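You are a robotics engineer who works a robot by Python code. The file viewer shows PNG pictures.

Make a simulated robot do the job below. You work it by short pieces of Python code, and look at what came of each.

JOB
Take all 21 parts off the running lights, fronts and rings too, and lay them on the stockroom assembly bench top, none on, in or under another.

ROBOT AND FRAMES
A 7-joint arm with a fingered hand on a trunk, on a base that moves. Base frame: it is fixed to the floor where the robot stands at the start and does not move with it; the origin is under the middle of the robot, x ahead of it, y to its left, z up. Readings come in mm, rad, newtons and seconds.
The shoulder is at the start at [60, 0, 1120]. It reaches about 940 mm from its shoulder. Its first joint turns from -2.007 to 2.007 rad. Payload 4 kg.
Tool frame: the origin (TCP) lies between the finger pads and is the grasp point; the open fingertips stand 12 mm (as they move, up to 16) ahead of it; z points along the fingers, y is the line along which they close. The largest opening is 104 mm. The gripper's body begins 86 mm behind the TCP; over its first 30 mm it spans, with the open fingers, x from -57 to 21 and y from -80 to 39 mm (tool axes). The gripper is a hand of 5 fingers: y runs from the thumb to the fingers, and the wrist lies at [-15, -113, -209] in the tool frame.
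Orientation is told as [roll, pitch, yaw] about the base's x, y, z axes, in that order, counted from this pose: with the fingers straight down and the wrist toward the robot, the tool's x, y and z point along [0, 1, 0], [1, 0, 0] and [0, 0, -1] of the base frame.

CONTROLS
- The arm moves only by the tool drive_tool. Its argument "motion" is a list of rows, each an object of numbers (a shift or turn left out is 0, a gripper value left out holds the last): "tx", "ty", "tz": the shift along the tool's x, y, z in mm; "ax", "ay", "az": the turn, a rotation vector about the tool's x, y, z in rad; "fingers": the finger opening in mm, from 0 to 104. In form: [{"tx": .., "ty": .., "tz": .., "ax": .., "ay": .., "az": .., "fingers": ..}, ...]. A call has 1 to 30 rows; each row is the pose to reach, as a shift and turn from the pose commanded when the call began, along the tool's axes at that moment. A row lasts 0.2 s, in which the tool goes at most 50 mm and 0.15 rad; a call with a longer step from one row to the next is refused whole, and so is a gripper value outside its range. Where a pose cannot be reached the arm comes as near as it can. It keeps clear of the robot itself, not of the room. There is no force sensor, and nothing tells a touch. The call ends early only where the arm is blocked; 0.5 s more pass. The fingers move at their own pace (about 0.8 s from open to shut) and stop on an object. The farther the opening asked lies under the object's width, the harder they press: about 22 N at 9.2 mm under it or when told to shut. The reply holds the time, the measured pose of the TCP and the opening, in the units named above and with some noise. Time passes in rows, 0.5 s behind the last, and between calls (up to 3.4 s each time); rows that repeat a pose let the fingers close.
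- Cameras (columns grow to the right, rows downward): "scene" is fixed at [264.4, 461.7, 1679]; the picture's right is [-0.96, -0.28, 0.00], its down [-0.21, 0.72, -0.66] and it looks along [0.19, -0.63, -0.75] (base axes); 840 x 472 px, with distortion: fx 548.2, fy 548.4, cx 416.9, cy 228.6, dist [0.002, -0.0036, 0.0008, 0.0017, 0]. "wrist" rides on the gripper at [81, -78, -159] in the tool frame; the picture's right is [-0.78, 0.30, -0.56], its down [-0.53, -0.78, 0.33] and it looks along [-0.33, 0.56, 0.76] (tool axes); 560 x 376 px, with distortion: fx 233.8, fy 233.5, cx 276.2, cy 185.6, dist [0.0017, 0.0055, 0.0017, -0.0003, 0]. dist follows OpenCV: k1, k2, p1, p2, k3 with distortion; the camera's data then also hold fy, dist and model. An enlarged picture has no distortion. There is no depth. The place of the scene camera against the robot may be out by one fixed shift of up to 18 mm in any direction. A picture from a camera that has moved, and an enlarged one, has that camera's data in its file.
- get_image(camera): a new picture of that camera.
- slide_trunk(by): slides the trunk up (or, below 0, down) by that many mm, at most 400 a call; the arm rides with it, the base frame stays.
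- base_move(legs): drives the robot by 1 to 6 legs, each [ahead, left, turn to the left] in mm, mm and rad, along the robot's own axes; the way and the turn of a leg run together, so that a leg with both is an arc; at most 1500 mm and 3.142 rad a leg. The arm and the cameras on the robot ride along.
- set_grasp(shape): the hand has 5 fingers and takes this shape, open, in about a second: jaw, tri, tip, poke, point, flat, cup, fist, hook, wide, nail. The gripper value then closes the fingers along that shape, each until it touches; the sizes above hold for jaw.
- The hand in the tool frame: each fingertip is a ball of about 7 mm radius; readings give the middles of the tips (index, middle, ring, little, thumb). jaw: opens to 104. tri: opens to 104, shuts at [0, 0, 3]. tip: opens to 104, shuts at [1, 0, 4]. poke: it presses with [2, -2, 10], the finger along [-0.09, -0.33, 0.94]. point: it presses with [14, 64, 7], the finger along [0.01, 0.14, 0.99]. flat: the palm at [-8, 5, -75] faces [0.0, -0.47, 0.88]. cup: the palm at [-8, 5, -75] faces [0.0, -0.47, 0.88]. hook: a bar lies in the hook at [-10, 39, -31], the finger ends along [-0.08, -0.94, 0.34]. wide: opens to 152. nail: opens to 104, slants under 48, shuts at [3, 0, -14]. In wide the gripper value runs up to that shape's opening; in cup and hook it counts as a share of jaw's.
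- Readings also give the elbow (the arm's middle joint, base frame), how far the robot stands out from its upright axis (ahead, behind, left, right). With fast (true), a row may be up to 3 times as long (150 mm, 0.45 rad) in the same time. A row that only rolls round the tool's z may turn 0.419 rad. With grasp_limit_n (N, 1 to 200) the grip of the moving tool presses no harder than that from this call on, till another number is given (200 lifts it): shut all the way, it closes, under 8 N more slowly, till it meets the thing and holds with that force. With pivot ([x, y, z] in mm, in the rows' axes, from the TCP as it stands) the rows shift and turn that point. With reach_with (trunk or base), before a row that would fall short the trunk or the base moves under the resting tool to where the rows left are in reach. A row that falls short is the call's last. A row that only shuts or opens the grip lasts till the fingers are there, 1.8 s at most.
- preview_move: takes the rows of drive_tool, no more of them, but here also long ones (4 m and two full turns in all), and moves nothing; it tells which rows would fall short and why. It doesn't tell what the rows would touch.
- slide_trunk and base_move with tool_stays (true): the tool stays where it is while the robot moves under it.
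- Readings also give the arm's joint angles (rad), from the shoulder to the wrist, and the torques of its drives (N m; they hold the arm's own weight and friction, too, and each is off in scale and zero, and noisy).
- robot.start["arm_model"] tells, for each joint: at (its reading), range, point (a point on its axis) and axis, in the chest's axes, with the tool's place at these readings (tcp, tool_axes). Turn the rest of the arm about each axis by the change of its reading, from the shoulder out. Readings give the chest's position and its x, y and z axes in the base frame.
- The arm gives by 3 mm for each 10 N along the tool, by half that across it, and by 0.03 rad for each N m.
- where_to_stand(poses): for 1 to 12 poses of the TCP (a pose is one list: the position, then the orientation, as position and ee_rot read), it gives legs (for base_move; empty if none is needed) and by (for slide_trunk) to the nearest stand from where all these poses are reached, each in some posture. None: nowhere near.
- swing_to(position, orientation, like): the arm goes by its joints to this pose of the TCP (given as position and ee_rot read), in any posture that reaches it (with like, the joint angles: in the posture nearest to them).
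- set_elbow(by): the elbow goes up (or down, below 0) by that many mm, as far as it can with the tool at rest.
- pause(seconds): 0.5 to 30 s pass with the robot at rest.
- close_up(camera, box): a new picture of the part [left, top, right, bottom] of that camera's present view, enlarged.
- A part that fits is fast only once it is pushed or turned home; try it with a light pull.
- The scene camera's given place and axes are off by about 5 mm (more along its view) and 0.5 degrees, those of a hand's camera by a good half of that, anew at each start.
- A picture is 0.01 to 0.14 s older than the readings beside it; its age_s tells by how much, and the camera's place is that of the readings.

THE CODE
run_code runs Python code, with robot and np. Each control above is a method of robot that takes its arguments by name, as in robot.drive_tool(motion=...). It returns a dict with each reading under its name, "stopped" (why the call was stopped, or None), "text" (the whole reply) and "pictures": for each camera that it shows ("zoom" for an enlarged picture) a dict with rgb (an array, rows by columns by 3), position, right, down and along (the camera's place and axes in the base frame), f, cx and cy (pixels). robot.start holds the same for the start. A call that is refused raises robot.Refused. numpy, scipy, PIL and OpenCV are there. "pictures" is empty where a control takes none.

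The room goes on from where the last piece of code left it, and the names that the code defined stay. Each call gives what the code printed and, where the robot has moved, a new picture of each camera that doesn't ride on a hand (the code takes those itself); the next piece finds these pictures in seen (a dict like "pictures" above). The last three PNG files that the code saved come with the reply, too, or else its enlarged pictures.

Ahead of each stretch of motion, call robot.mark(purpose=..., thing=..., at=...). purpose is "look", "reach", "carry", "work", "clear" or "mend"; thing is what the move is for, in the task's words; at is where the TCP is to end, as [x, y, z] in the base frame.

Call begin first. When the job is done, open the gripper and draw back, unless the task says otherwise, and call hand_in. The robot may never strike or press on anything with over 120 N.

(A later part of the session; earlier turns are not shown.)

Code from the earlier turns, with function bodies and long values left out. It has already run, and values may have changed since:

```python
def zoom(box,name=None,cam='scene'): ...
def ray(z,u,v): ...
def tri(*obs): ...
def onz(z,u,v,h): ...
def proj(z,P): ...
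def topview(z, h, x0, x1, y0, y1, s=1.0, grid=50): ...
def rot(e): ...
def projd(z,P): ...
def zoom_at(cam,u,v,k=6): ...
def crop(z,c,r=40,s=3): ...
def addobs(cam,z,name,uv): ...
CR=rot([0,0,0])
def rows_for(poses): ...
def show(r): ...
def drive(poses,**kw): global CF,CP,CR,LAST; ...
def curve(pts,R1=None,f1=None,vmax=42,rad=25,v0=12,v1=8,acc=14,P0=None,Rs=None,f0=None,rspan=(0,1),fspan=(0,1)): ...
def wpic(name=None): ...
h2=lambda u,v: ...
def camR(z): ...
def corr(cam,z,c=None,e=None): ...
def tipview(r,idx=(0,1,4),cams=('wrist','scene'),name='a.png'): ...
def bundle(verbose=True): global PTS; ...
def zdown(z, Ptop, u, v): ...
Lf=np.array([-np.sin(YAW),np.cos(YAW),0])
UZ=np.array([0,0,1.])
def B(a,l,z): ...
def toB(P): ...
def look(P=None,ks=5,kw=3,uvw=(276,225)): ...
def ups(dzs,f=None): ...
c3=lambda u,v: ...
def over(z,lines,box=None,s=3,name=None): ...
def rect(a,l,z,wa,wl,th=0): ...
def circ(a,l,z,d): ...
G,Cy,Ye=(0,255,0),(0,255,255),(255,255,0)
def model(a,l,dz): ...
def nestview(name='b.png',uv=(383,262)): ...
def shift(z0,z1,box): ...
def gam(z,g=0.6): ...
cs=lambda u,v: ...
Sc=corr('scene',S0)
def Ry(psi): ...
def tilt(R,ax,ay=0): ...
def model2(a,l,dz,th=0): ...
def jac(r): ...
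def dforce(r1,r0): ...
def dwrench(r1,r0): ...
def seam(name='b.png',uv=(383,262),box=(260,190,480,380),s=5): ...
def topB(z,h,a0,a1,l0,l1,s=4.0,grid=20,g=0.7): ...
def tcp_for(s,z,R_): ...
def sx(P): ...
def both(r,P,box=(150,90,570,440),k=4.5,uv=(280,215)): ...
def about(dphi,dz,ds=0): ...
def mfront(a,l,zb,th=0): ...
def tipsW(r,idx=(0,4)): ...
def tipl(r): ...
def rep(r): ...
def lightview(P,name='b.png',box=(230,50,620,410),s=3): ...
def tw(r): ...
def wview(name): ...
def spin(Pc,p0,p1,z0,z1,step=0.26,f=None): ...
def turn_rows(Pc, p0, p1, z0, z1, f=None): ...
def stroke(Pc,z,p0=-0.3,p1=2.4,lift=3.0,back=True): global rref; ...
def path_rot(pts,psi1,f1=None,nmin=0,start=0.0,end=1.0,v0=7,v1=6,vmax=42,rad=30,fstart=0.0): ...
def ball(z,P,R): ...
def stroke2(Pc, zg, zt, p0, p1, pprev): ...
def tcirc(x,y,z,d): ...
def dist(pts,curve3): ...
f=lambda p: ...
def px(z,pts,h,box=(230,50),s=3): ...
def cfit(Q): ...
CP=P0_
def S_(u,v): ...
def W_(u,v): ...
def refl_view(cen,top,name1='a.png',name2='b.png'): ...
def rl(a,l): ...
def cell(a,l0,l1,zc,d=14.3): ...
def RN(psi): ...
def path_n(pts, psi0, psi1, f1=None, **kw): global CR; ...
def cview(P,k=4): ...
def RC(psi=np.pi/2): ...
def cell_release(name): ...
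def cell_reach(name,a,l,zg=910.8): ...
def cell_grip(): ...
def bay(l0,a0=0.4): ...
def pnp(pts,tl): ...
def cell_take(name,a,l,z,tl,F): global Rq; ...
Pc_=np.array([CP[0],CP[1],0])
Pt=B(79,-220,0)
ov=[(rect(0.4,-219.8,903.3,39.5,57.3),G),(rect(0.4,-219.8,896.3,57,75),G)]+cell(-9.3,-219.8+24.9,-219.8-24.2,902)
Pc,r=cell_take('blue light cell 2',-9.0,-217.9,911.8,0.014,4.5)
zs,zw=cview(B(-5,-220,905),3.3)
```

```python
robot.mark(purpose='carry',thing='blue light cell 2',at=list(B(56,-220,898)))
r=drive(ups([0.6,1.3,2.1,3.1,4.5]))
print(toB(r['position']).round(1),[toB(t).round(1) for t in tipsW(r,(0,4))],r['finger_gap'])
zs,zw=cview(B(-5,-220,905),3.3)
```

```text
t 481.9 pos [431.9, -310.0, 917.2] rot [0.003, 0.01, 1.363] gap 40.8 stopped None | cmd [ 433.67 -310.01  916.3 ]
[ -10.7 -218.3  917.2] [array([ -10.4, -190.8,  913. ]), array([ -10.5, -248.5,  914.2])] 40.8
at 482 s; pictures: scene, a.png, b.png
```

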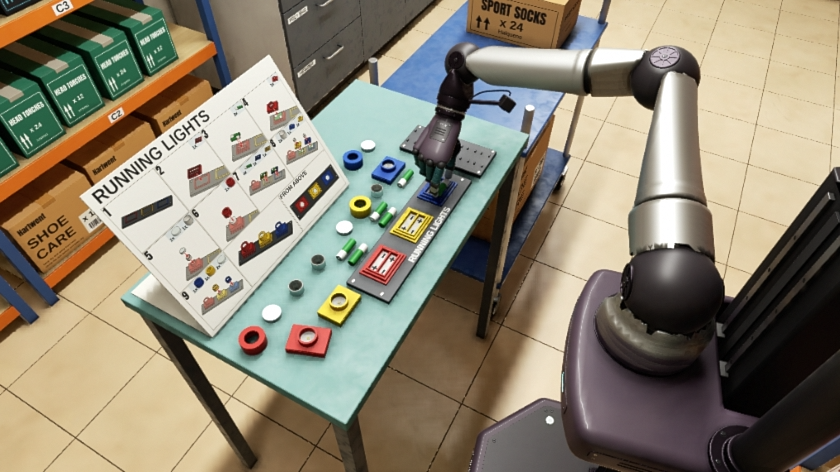

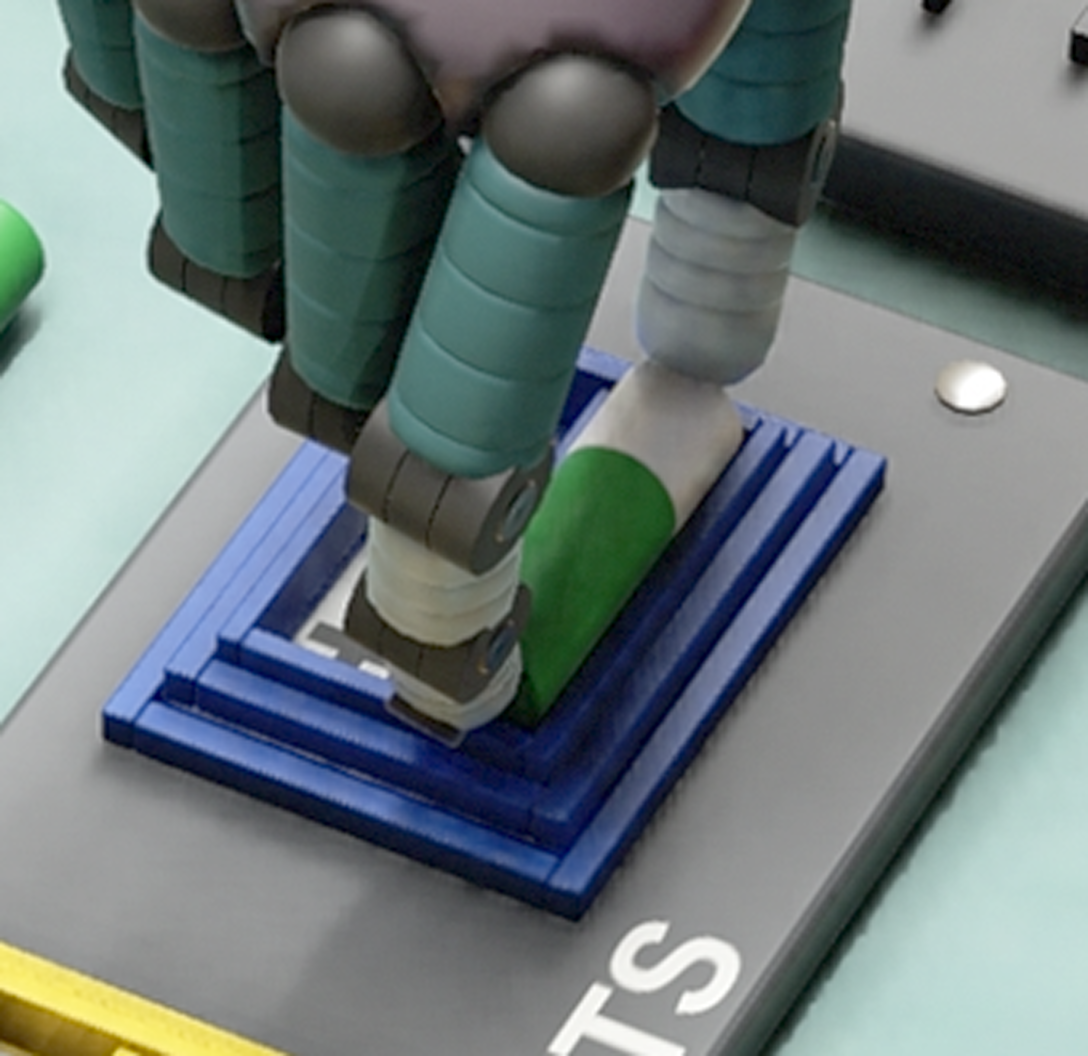

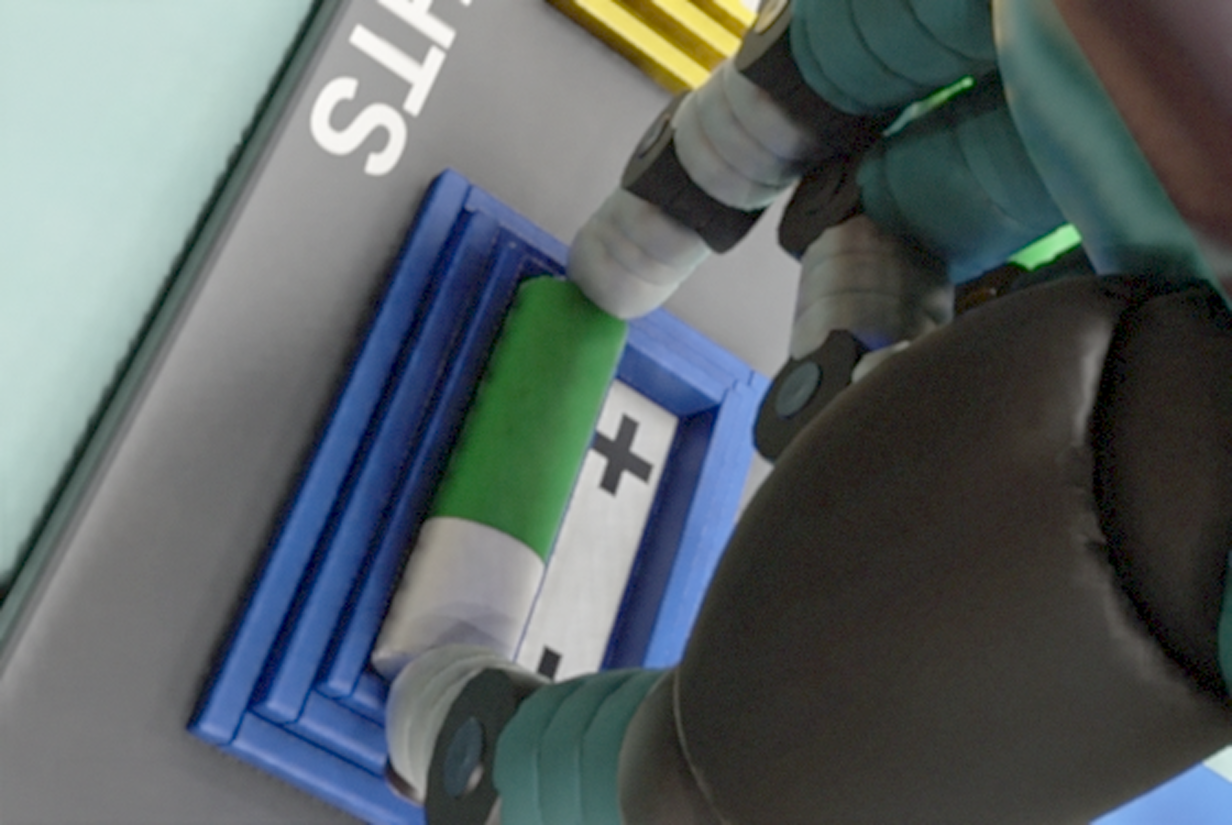

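```python
Pc_=np.array([CP[0],CP[1],0]);Pt=B(56.5,-220,0)
r=drive(curve([Pc_+UZ*929,Pt+UZ*926.5,Pt+UZ*898.3],rad=14,v0=5,v1=3,vmax=22))
print(toB(r['position']).round(1),[toB(t).round(1) for t in tipsW(r,(0,4))],r['finger_gap'])
zs,zw=cview(B(62,-220,895),3.3)
```

```text
t 483.5 pos [497.0, -325.6, 902.2] rot [-0.002, 0.016, 1.363] gap 36.2 stopped None | cmd [ 497.32 -325.63  898.3 ]
[  56.2 -220.   902.2] [array([  56.2, -198.5,  897.2]), array([  56.5, -245.8,  901.1])] 36.2
at 484 s; pictures: scene, a.png, b.png
```

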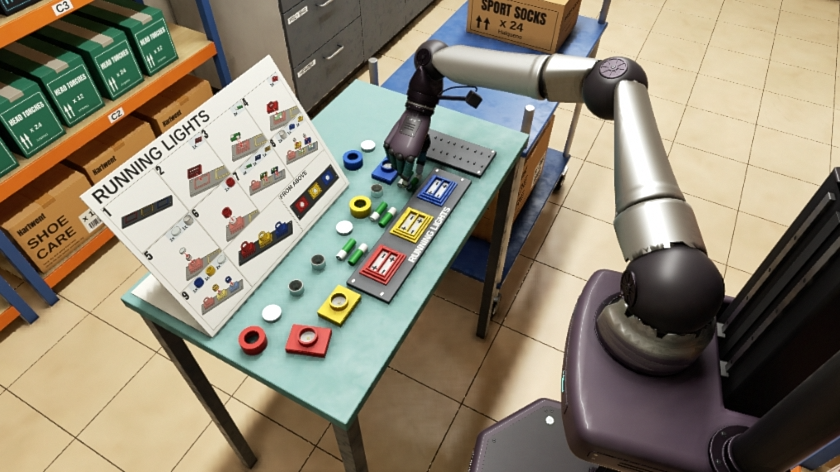

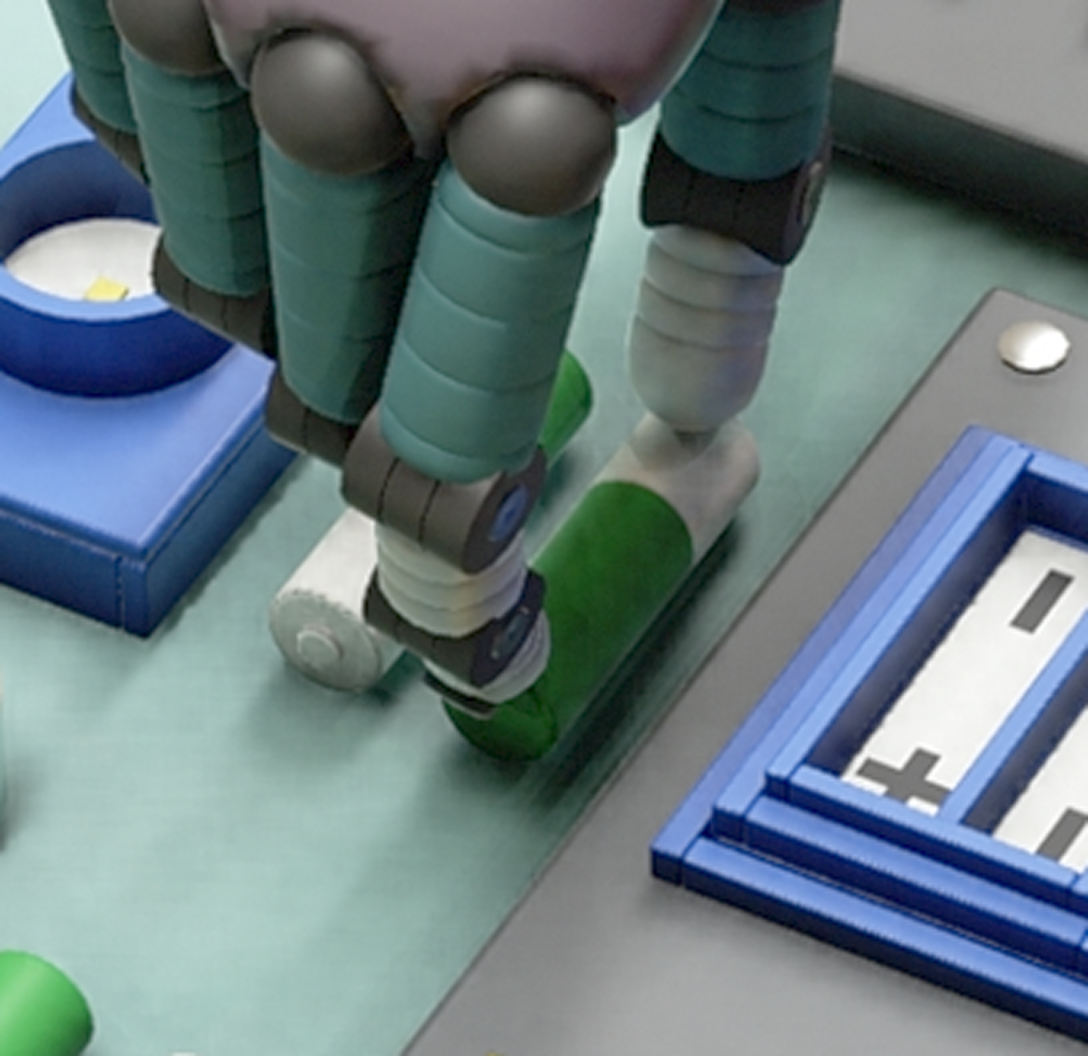

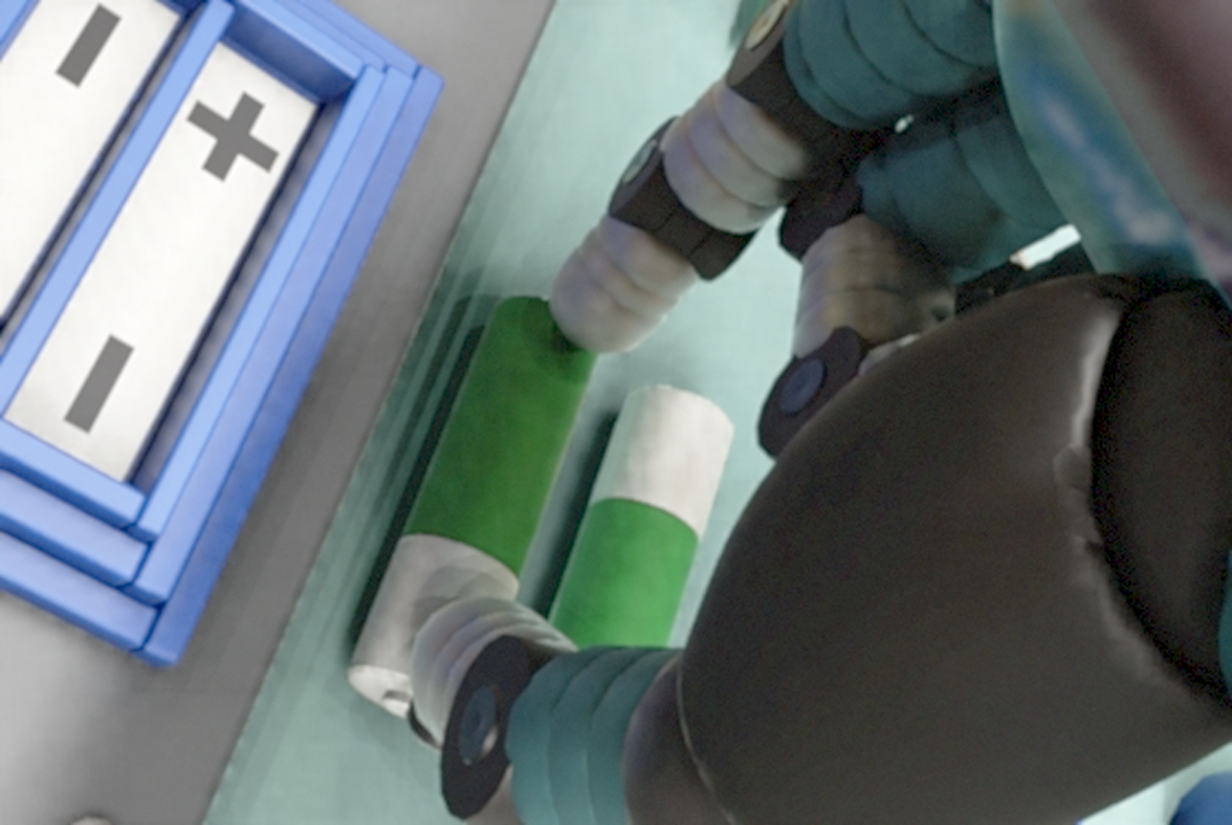

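```python
robot.mark(purpose='clear',thing='blue light cell 2',at=list(B(56.5,-220,925)))
Rn=tilt(Ry(np.pi/2),-0.025)
Pc_=np.array([CP[0],CP[1],0])
r=drive([(Pc_+UZ*903,CR,None),(Pc_+UZ*909,CR,None),(Pc_+UZ*916,CR,50)])
robot.mark(purpose='reach',thing='blue light back',at=list(B(0.4,-219.3,897.5)))
r=drive(curve([Pc_+UZ*932,B(0.4,-219.3,932)],Rn,None,rad=14,v0=8,v1=6))
r=robot.set_grasp(shape='nail');CF=104;show(r)
r=drive([(B(0.4,-219.3,z),Rn,48) for z in (929,925,920,915,910,907)],grasp_limit_n=200)
print(toB(r['position']).round(1),[toB(t).round(1) for t in tipsW(r,(0,4))],r['finger_gap'])
zs,zw=cview(B(0,-220,908),3.3)
```

```text
t 484.7 pos [497.0, -325.0, 918.4] rot [0.001, 0.016, 1.362] gap 47.3 stopped None | cmd [ 497.32 -325.63  916.  ]
t 486.2 pos [441.9, -314.1, 933.5] rot [0.004, -0.019, 1.361] gap 49.6 stopped None | cmd [ 442.58 -313.33  932.  ]
t 487.1 pos [442.0, -314.1, 933.5] rot [0.004, -0.019, 1.361] gap 104.0 stopped None | cmd [ 442.58 -313.33  932.  ]
t 488.9 pos [442.7, -314.2, 907.3] rot [-0.001, -0.025, 1.36] gap 47.6 stopped None | cmd [ 442.58 -313.33  907.  ]
[   0.7 -220.1  907.3] [array([  -0. , -189.8,  922.4]), array([  -0.7, -252.2,  920.5])] 47.6
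at 489 s; pictures: scene, a.png, b.png
```

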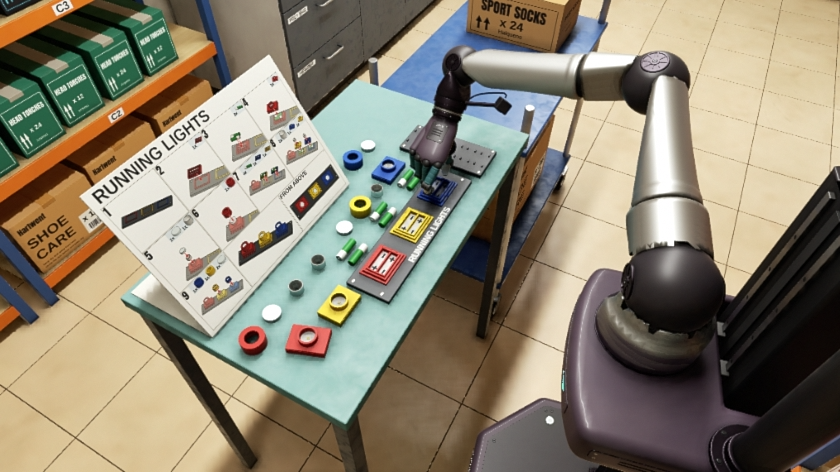

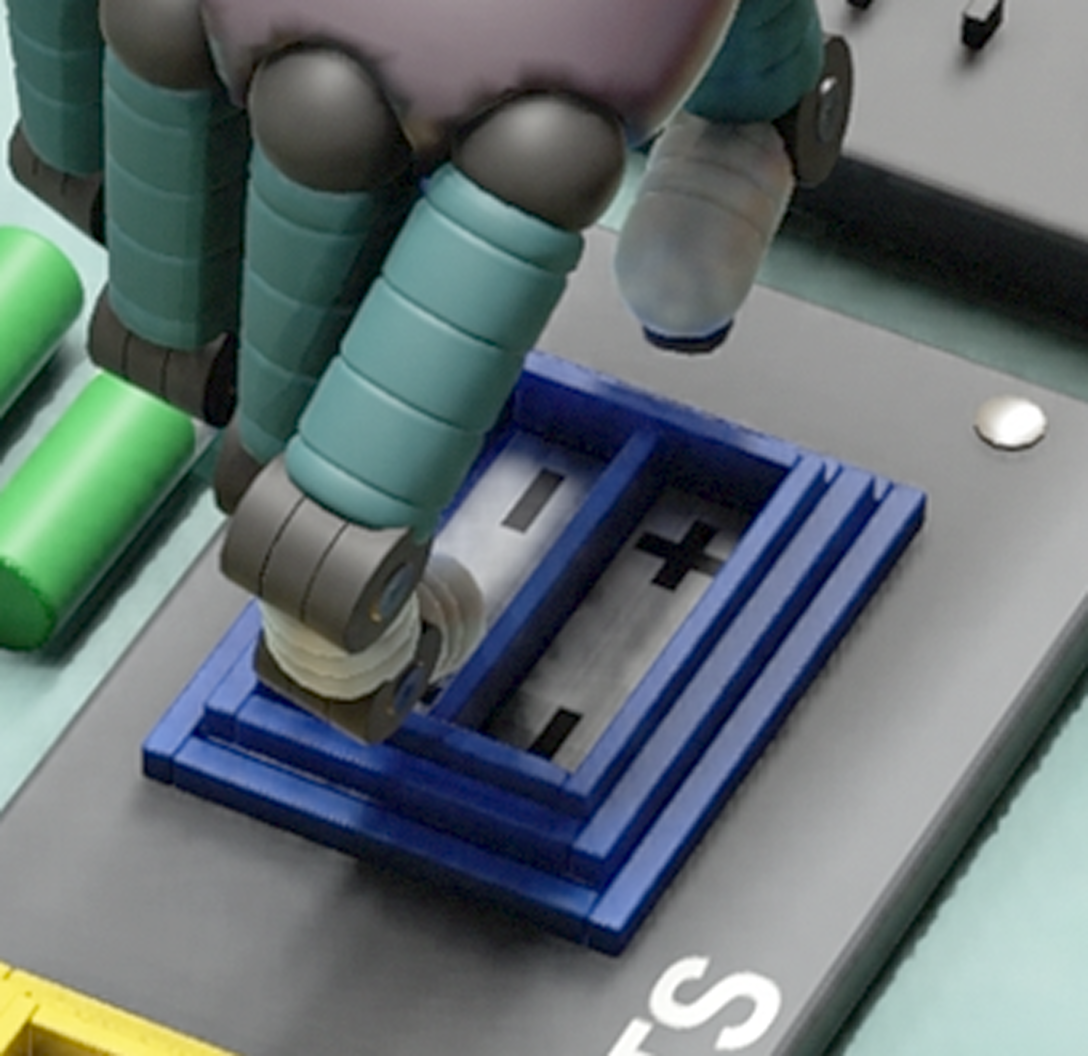

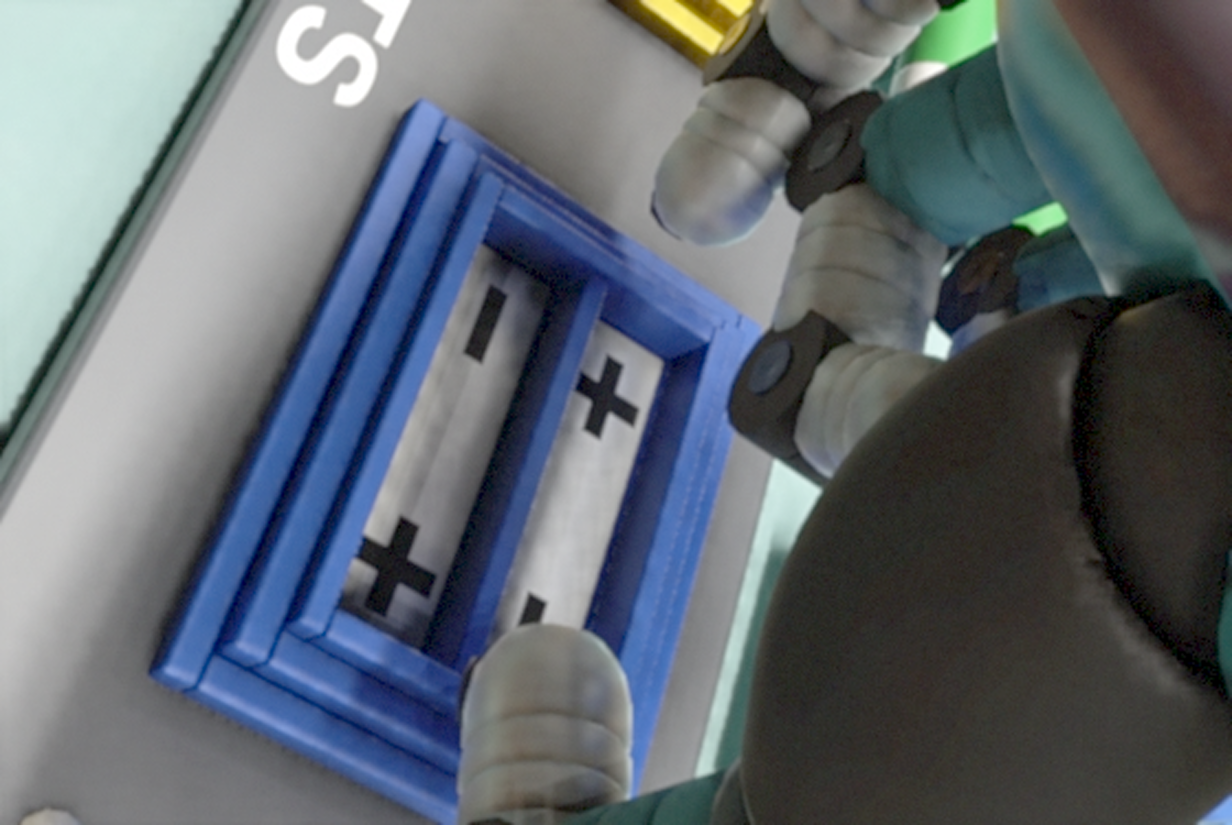

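```python
zs2=corr('scene',zoom_at('scene',*projd(Sc,B(0,-220,908)),6))
zw1=corr('wrist',zoom_at('wrist',290,195,6));zw2=corr('wrist',zoom_at('wrist',272,262,6))
r0=LAST;tI,tT=tipsW(r0,(0,4))
def seg(l,z,a0=0.2): return [B(a0-5,l,z),B(a0+5,l,z)]
Rr=(255,0,0)
ovl=[(rect(0.4,-219.8,903.3,39.5,57.3),G),(seg(-219.8+27,912.5),Rr),(seg(-219.8-29,911.6),Rr)]
over(gam(zs2,0.6),ovl+[(ball(zs2,tI,7),(255,255,0)),(ball(zs2,tT,7),(255,255,0))],(310,100,530,330),4.5,'a.png')
over(gam(zw1,0.5),ovl+[(ball(zw1,tI,7),(255,255,0))],None,2,'b.png')
over(gam(zw2,0.5),ovl+[(ball(zw2,tT,7),(255,255,0))],None,2,'c.png')
```

```text
at 489 s; pictures: a.png, b.png, c.png
```

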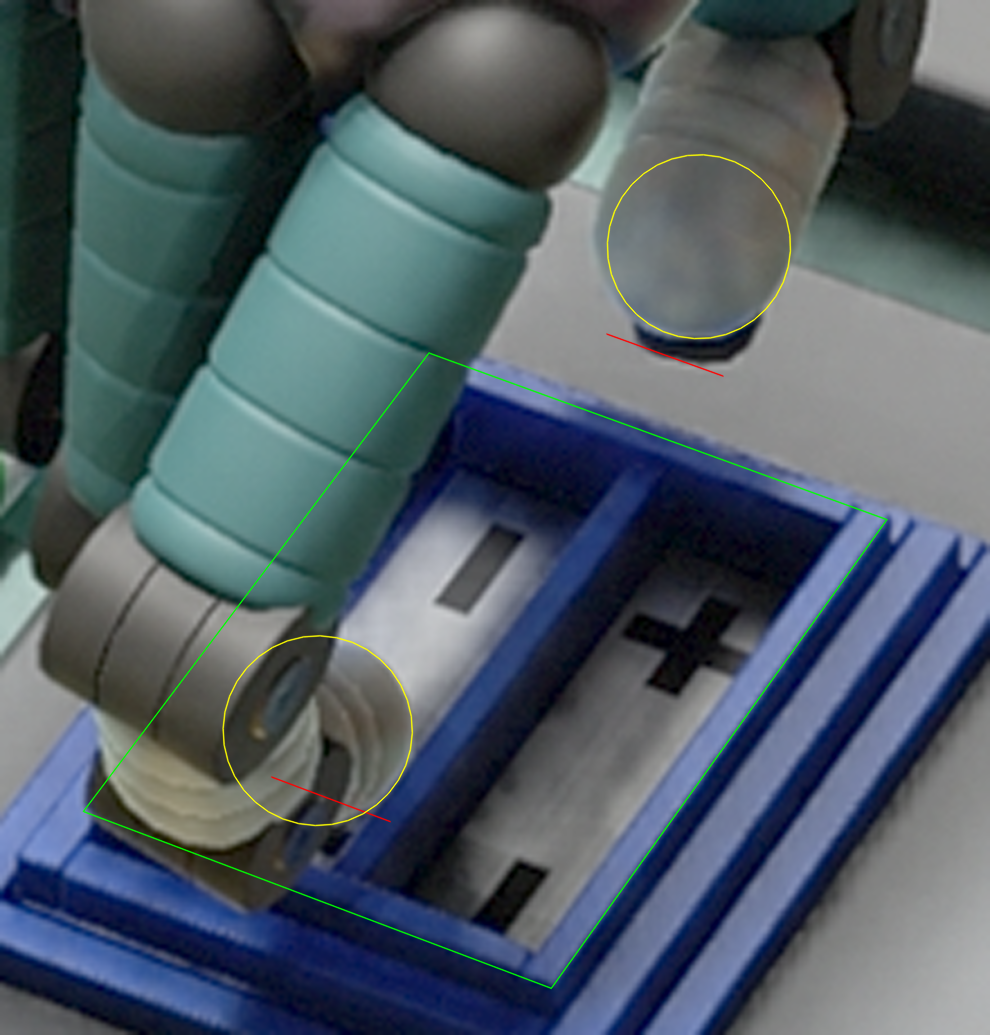

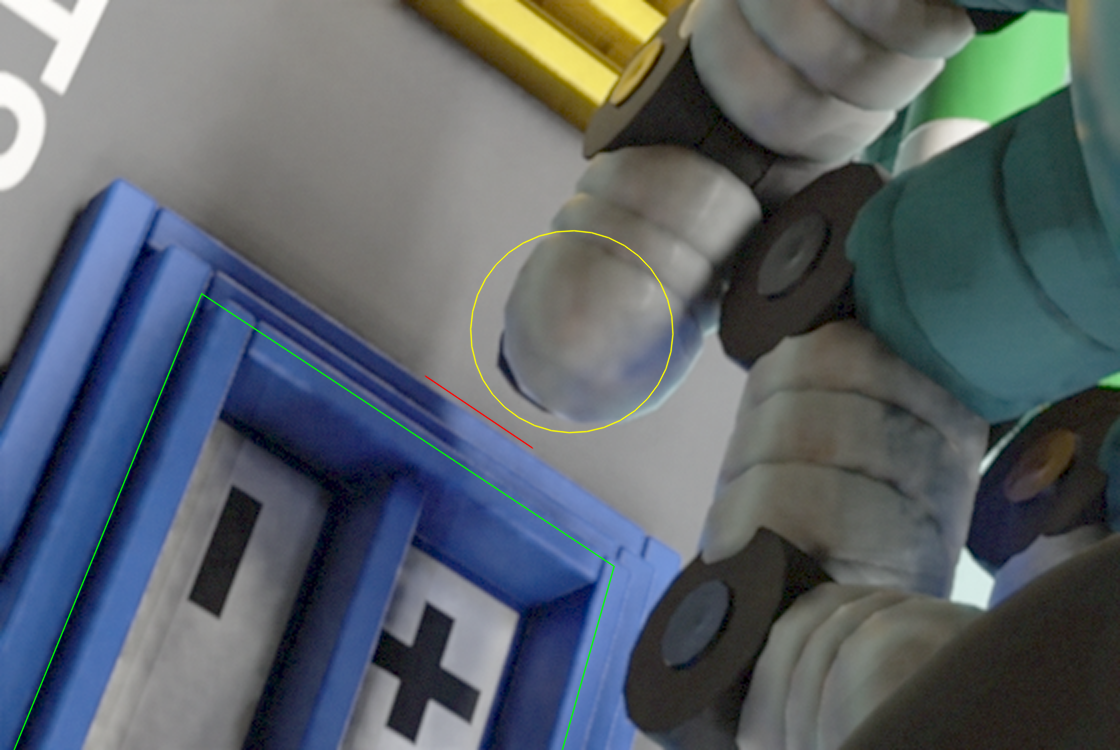

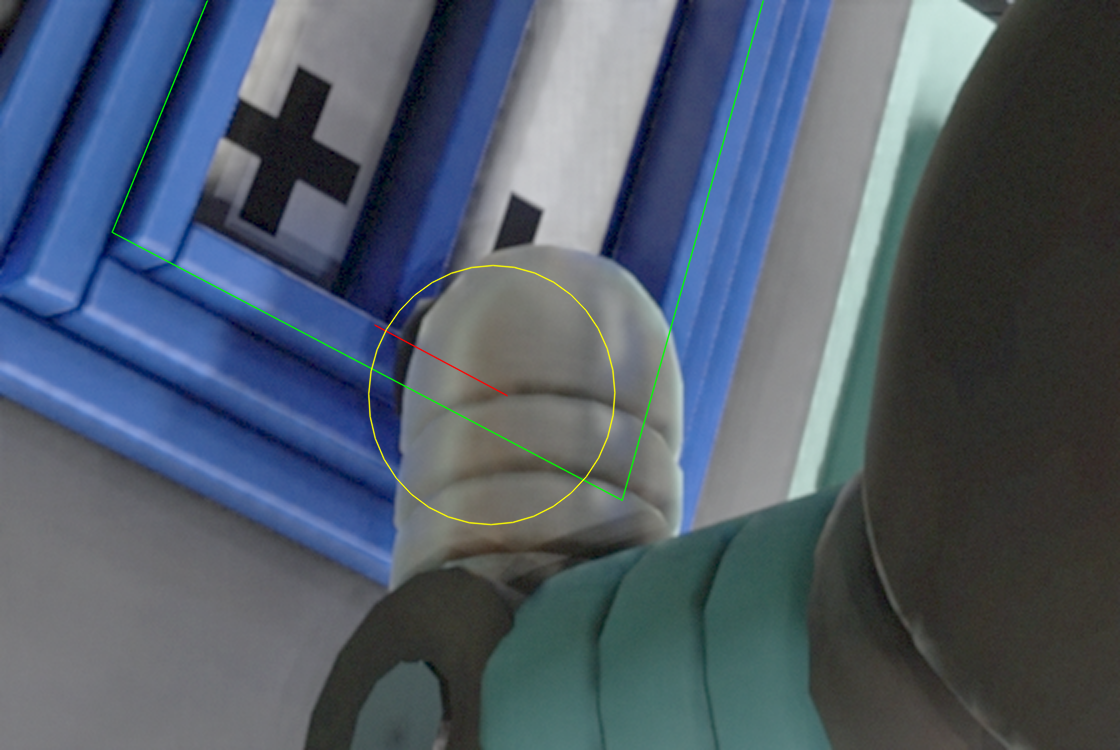

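```python
Rn=tilt(Ry(np.pi/2),-0.012);Pc=B(0.4,-219.4,0)
robot.mark(purpose='reach',thing='blue light back',at=list(Pc+UZ*895.3))
r=drive([(Pc+UZ*z,Rn,52.5) for z in (905,901.5,898.5,896.3,895.3)]+[(Pc+UZ*895.3,Rn,0)]*3,grasp_limit_n=6)
print(toB(r['position']).round(1),[toB(t).round(1) for t in tipsW(r,(0,4))],r['finger_gap'])
zs,zw=cview(B(0,-220,905),3.3)
```

```text
t 491.2 pos [442.2, -312.4, 896.7] rot [0.004, -0.012, 1.361] gap 52.1 stopped None | cmd [ 442.56 -313.43  895.3 ]
[  -0.2 -218.5  896.7] [array([  -1.7, -186.2,  909.9]), array([  -0.2, -252.1,  907.3])] 52.1
at 491 s; pictures: scene, a.png, b.png
```

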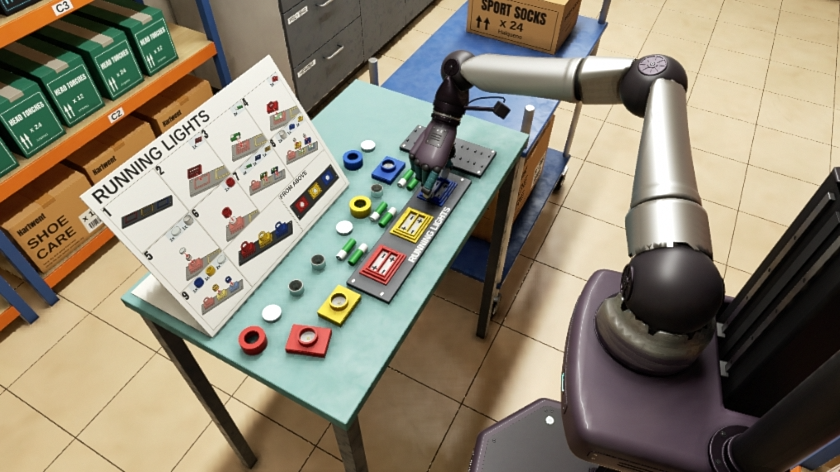

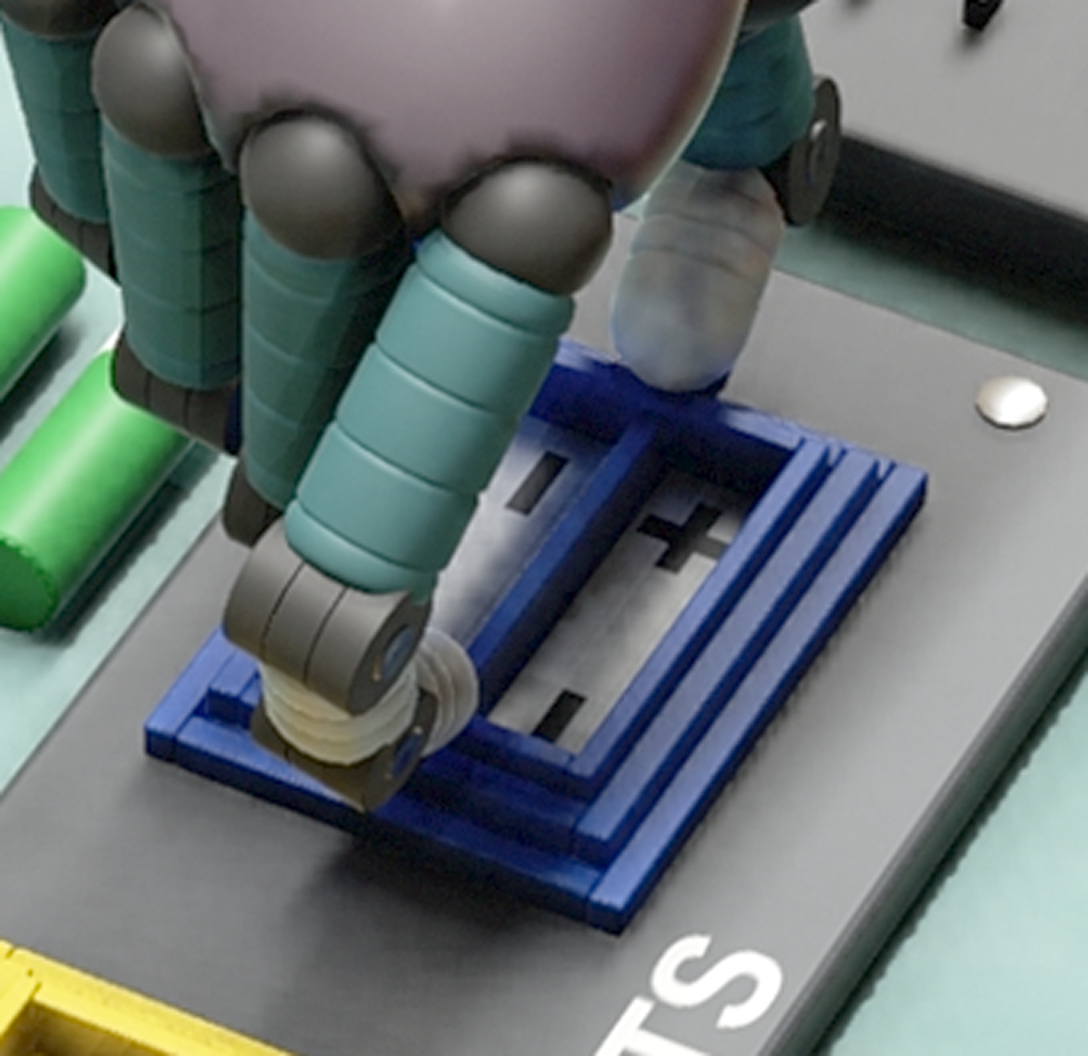

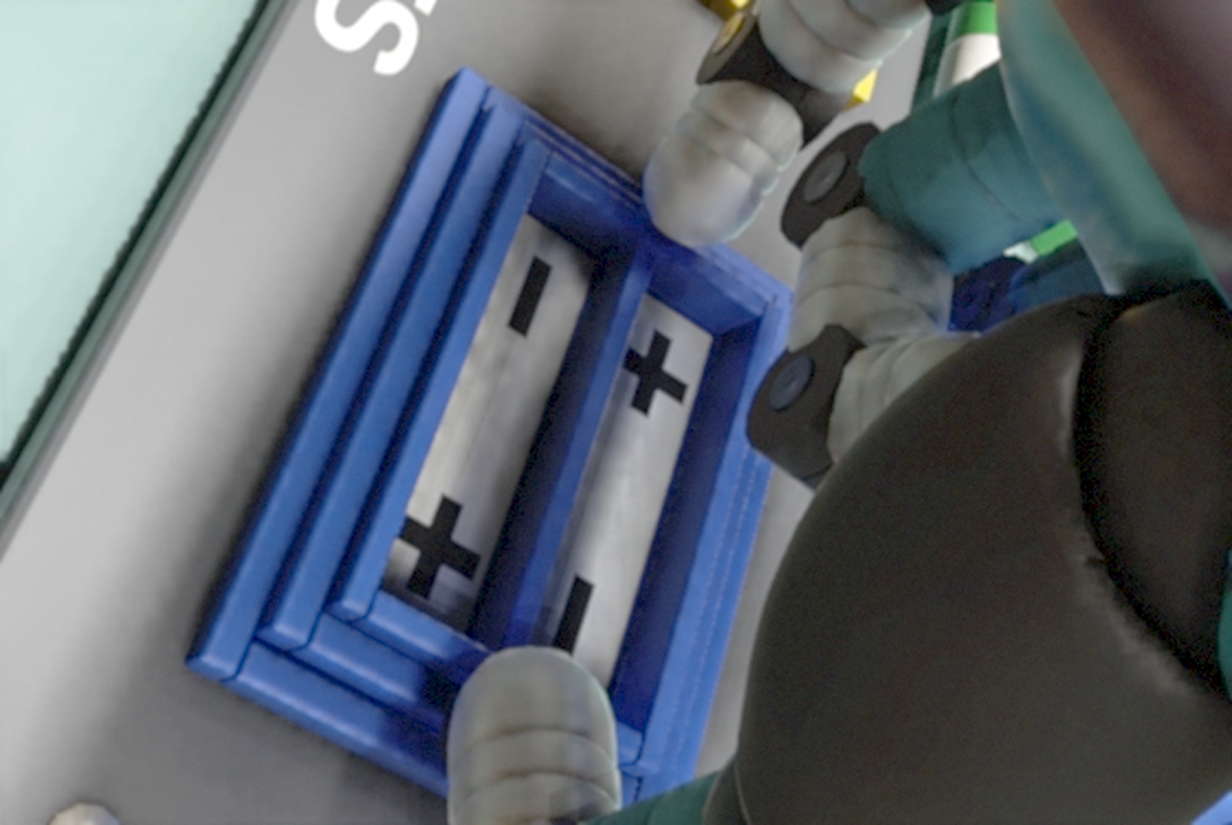

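```python
robot.mark(purpose='carry',thing='blue light back',at=list(B(205,-345,886)))
r=drive(ups([0.6,1.3,2.2,3.5,5.5,8]))
print(toB(r['position']).round(1),[toB(t).round(1) for t in tipsW(r,(0,4))],r['finger_gap'])
zs,zw=cview(B(0,-220,905),3.3)
```

```text
t 492.8 pos [442.1, -313.4, 903.5] rot [0.005, -0.015, 1.362] gap 52.0 stopped None | cmd [ 442.56 -313.43  903.3 ]
[  -0.1 -219.5  903.5] [array([   0.1, -187.5,  915.6]), array([  -0.6, -252.1,  913.5])] 52.0
at 493 s; pictures: scene, a.png, b.png
```

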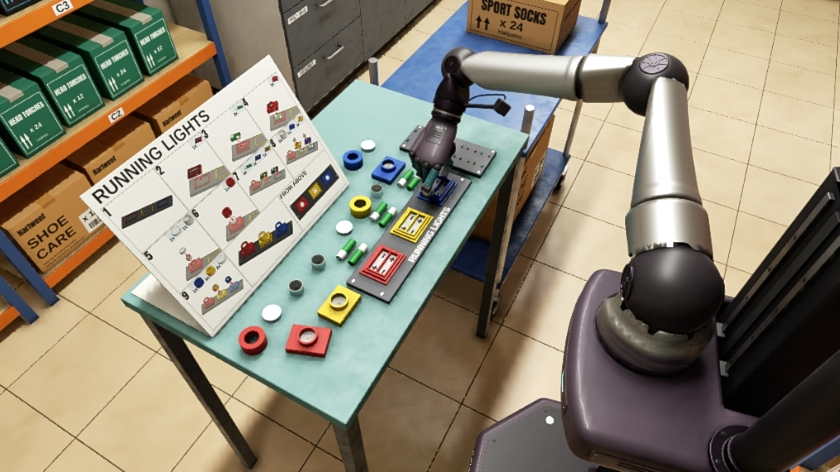

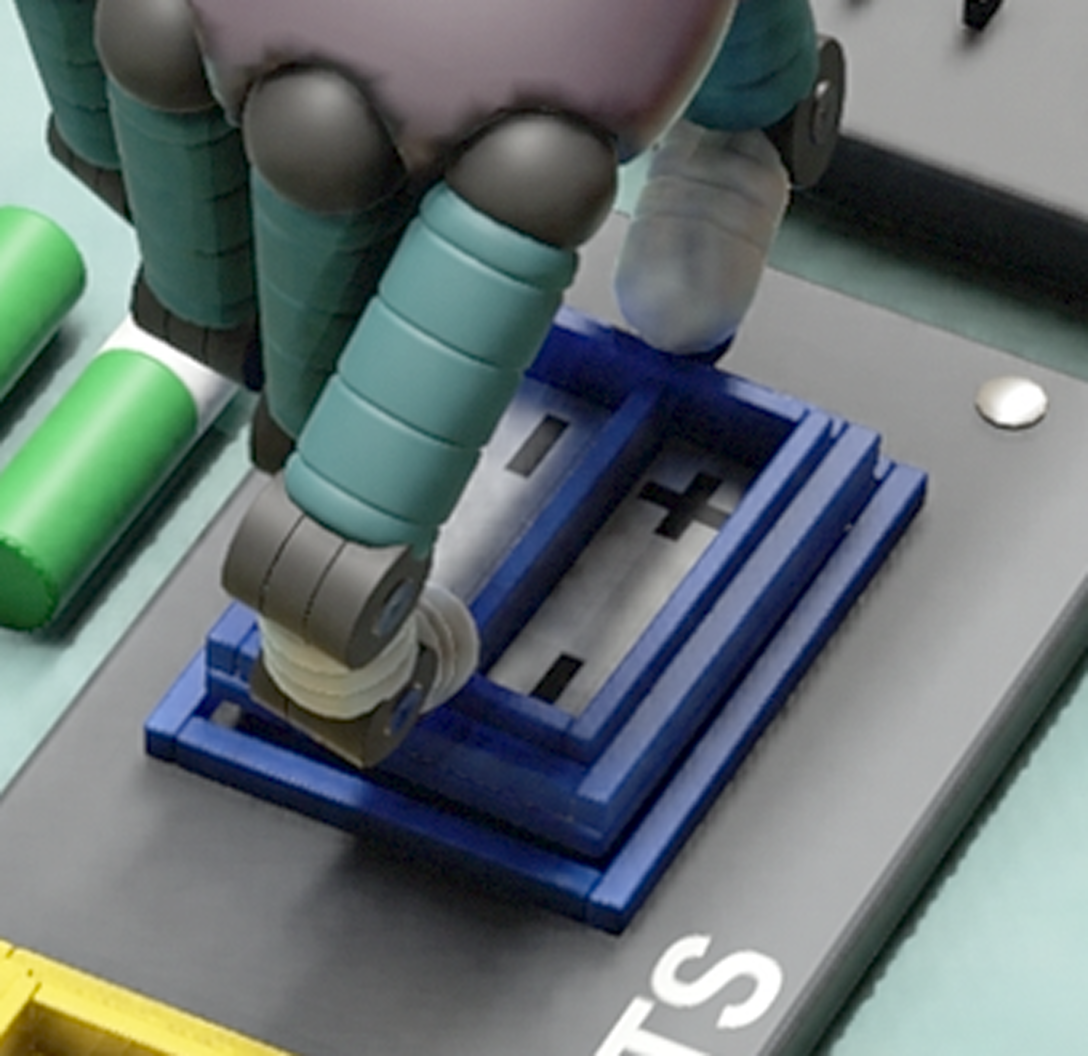

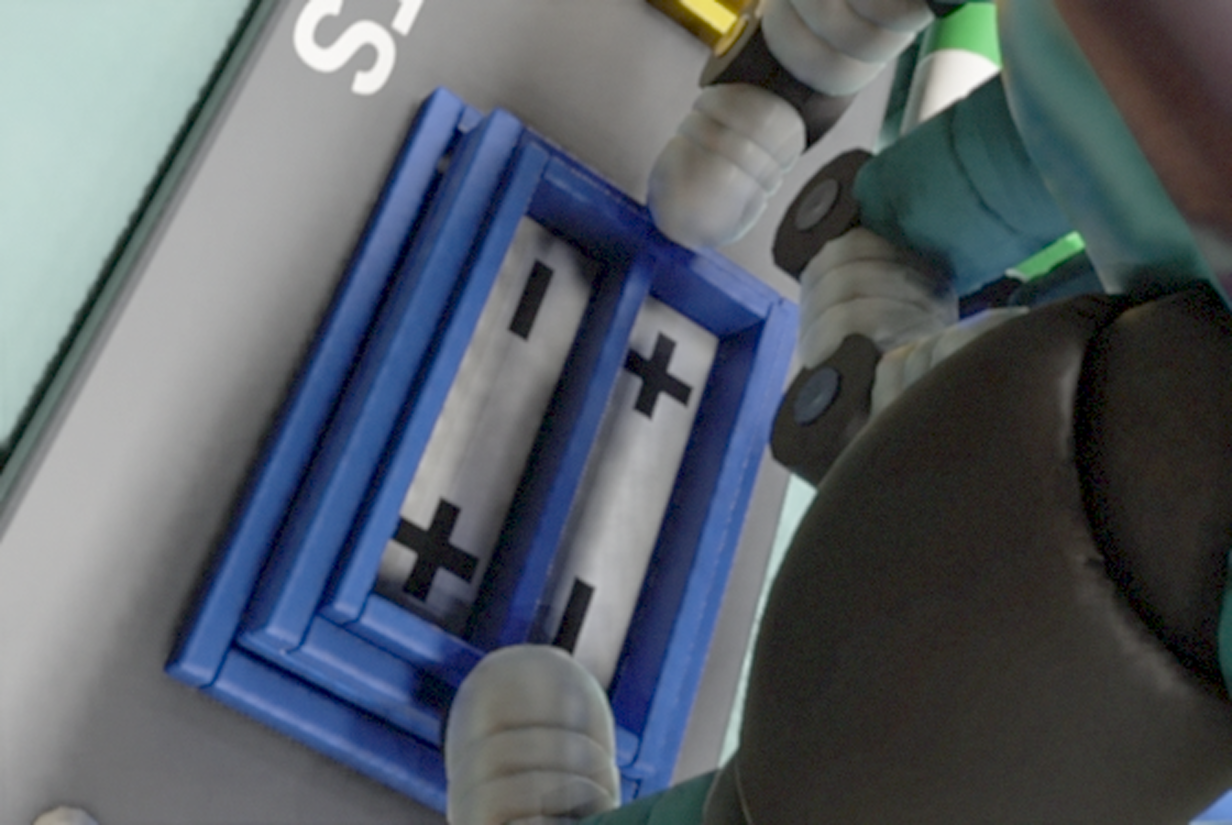

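```python
Pc_=np.array([CP[0],CP[1],0]);Pt=B(183,-345,0)
rows=curve([Pc_+UZ*930,Pt+UZ*928,Pt+UZ*886.2],rad=20,v0=6,v1=3,vmax=32)
print(len(rows),robot.preview_move(motion=rows_for(rows))['text'])
zs=corr('scene',zoom_at('scene',*projd(Sc,B(160,-320,885)),4))
over(gam(zs,0.9),[(rect(183,-345,881.5,47.5,65),(255,0,0))],None,1.5,'a.png')
zs=corr('scene',zoom_at('scene',*projd(Sc,B(-30,170,885)),3))
over(gam(zs,0.9),[(rect(-57,112,881.5,47.5,65),(255,0,0)),(rect(-59,200,881.5,47.5,65),(255,0,0))],None,1.5,'b.png')
```

```text
12 would fall short: row 7, 8, 9, 10, 11, 12 (row 7: joint 4 at its end (1 is at the shoulder); short by 20.0 mm and 0.0 rad; no clear posture reaches the last pose from here; it does with the base 141.0 mm ahead and -141.0 to the left; with reach_with the robot looks for a place from which the rows are in reach)
fingertips at the last pose, as now bent (base frame): [[601.0, -443.0, 899.0], [602.0, -479.0, 946.0], [618.0, -484.0, 952.0], [630.0, -488.0, 957.0], [588.0, -507.0, 897.0]]
at 493 s; pictures: scene, a.png, b.png
```

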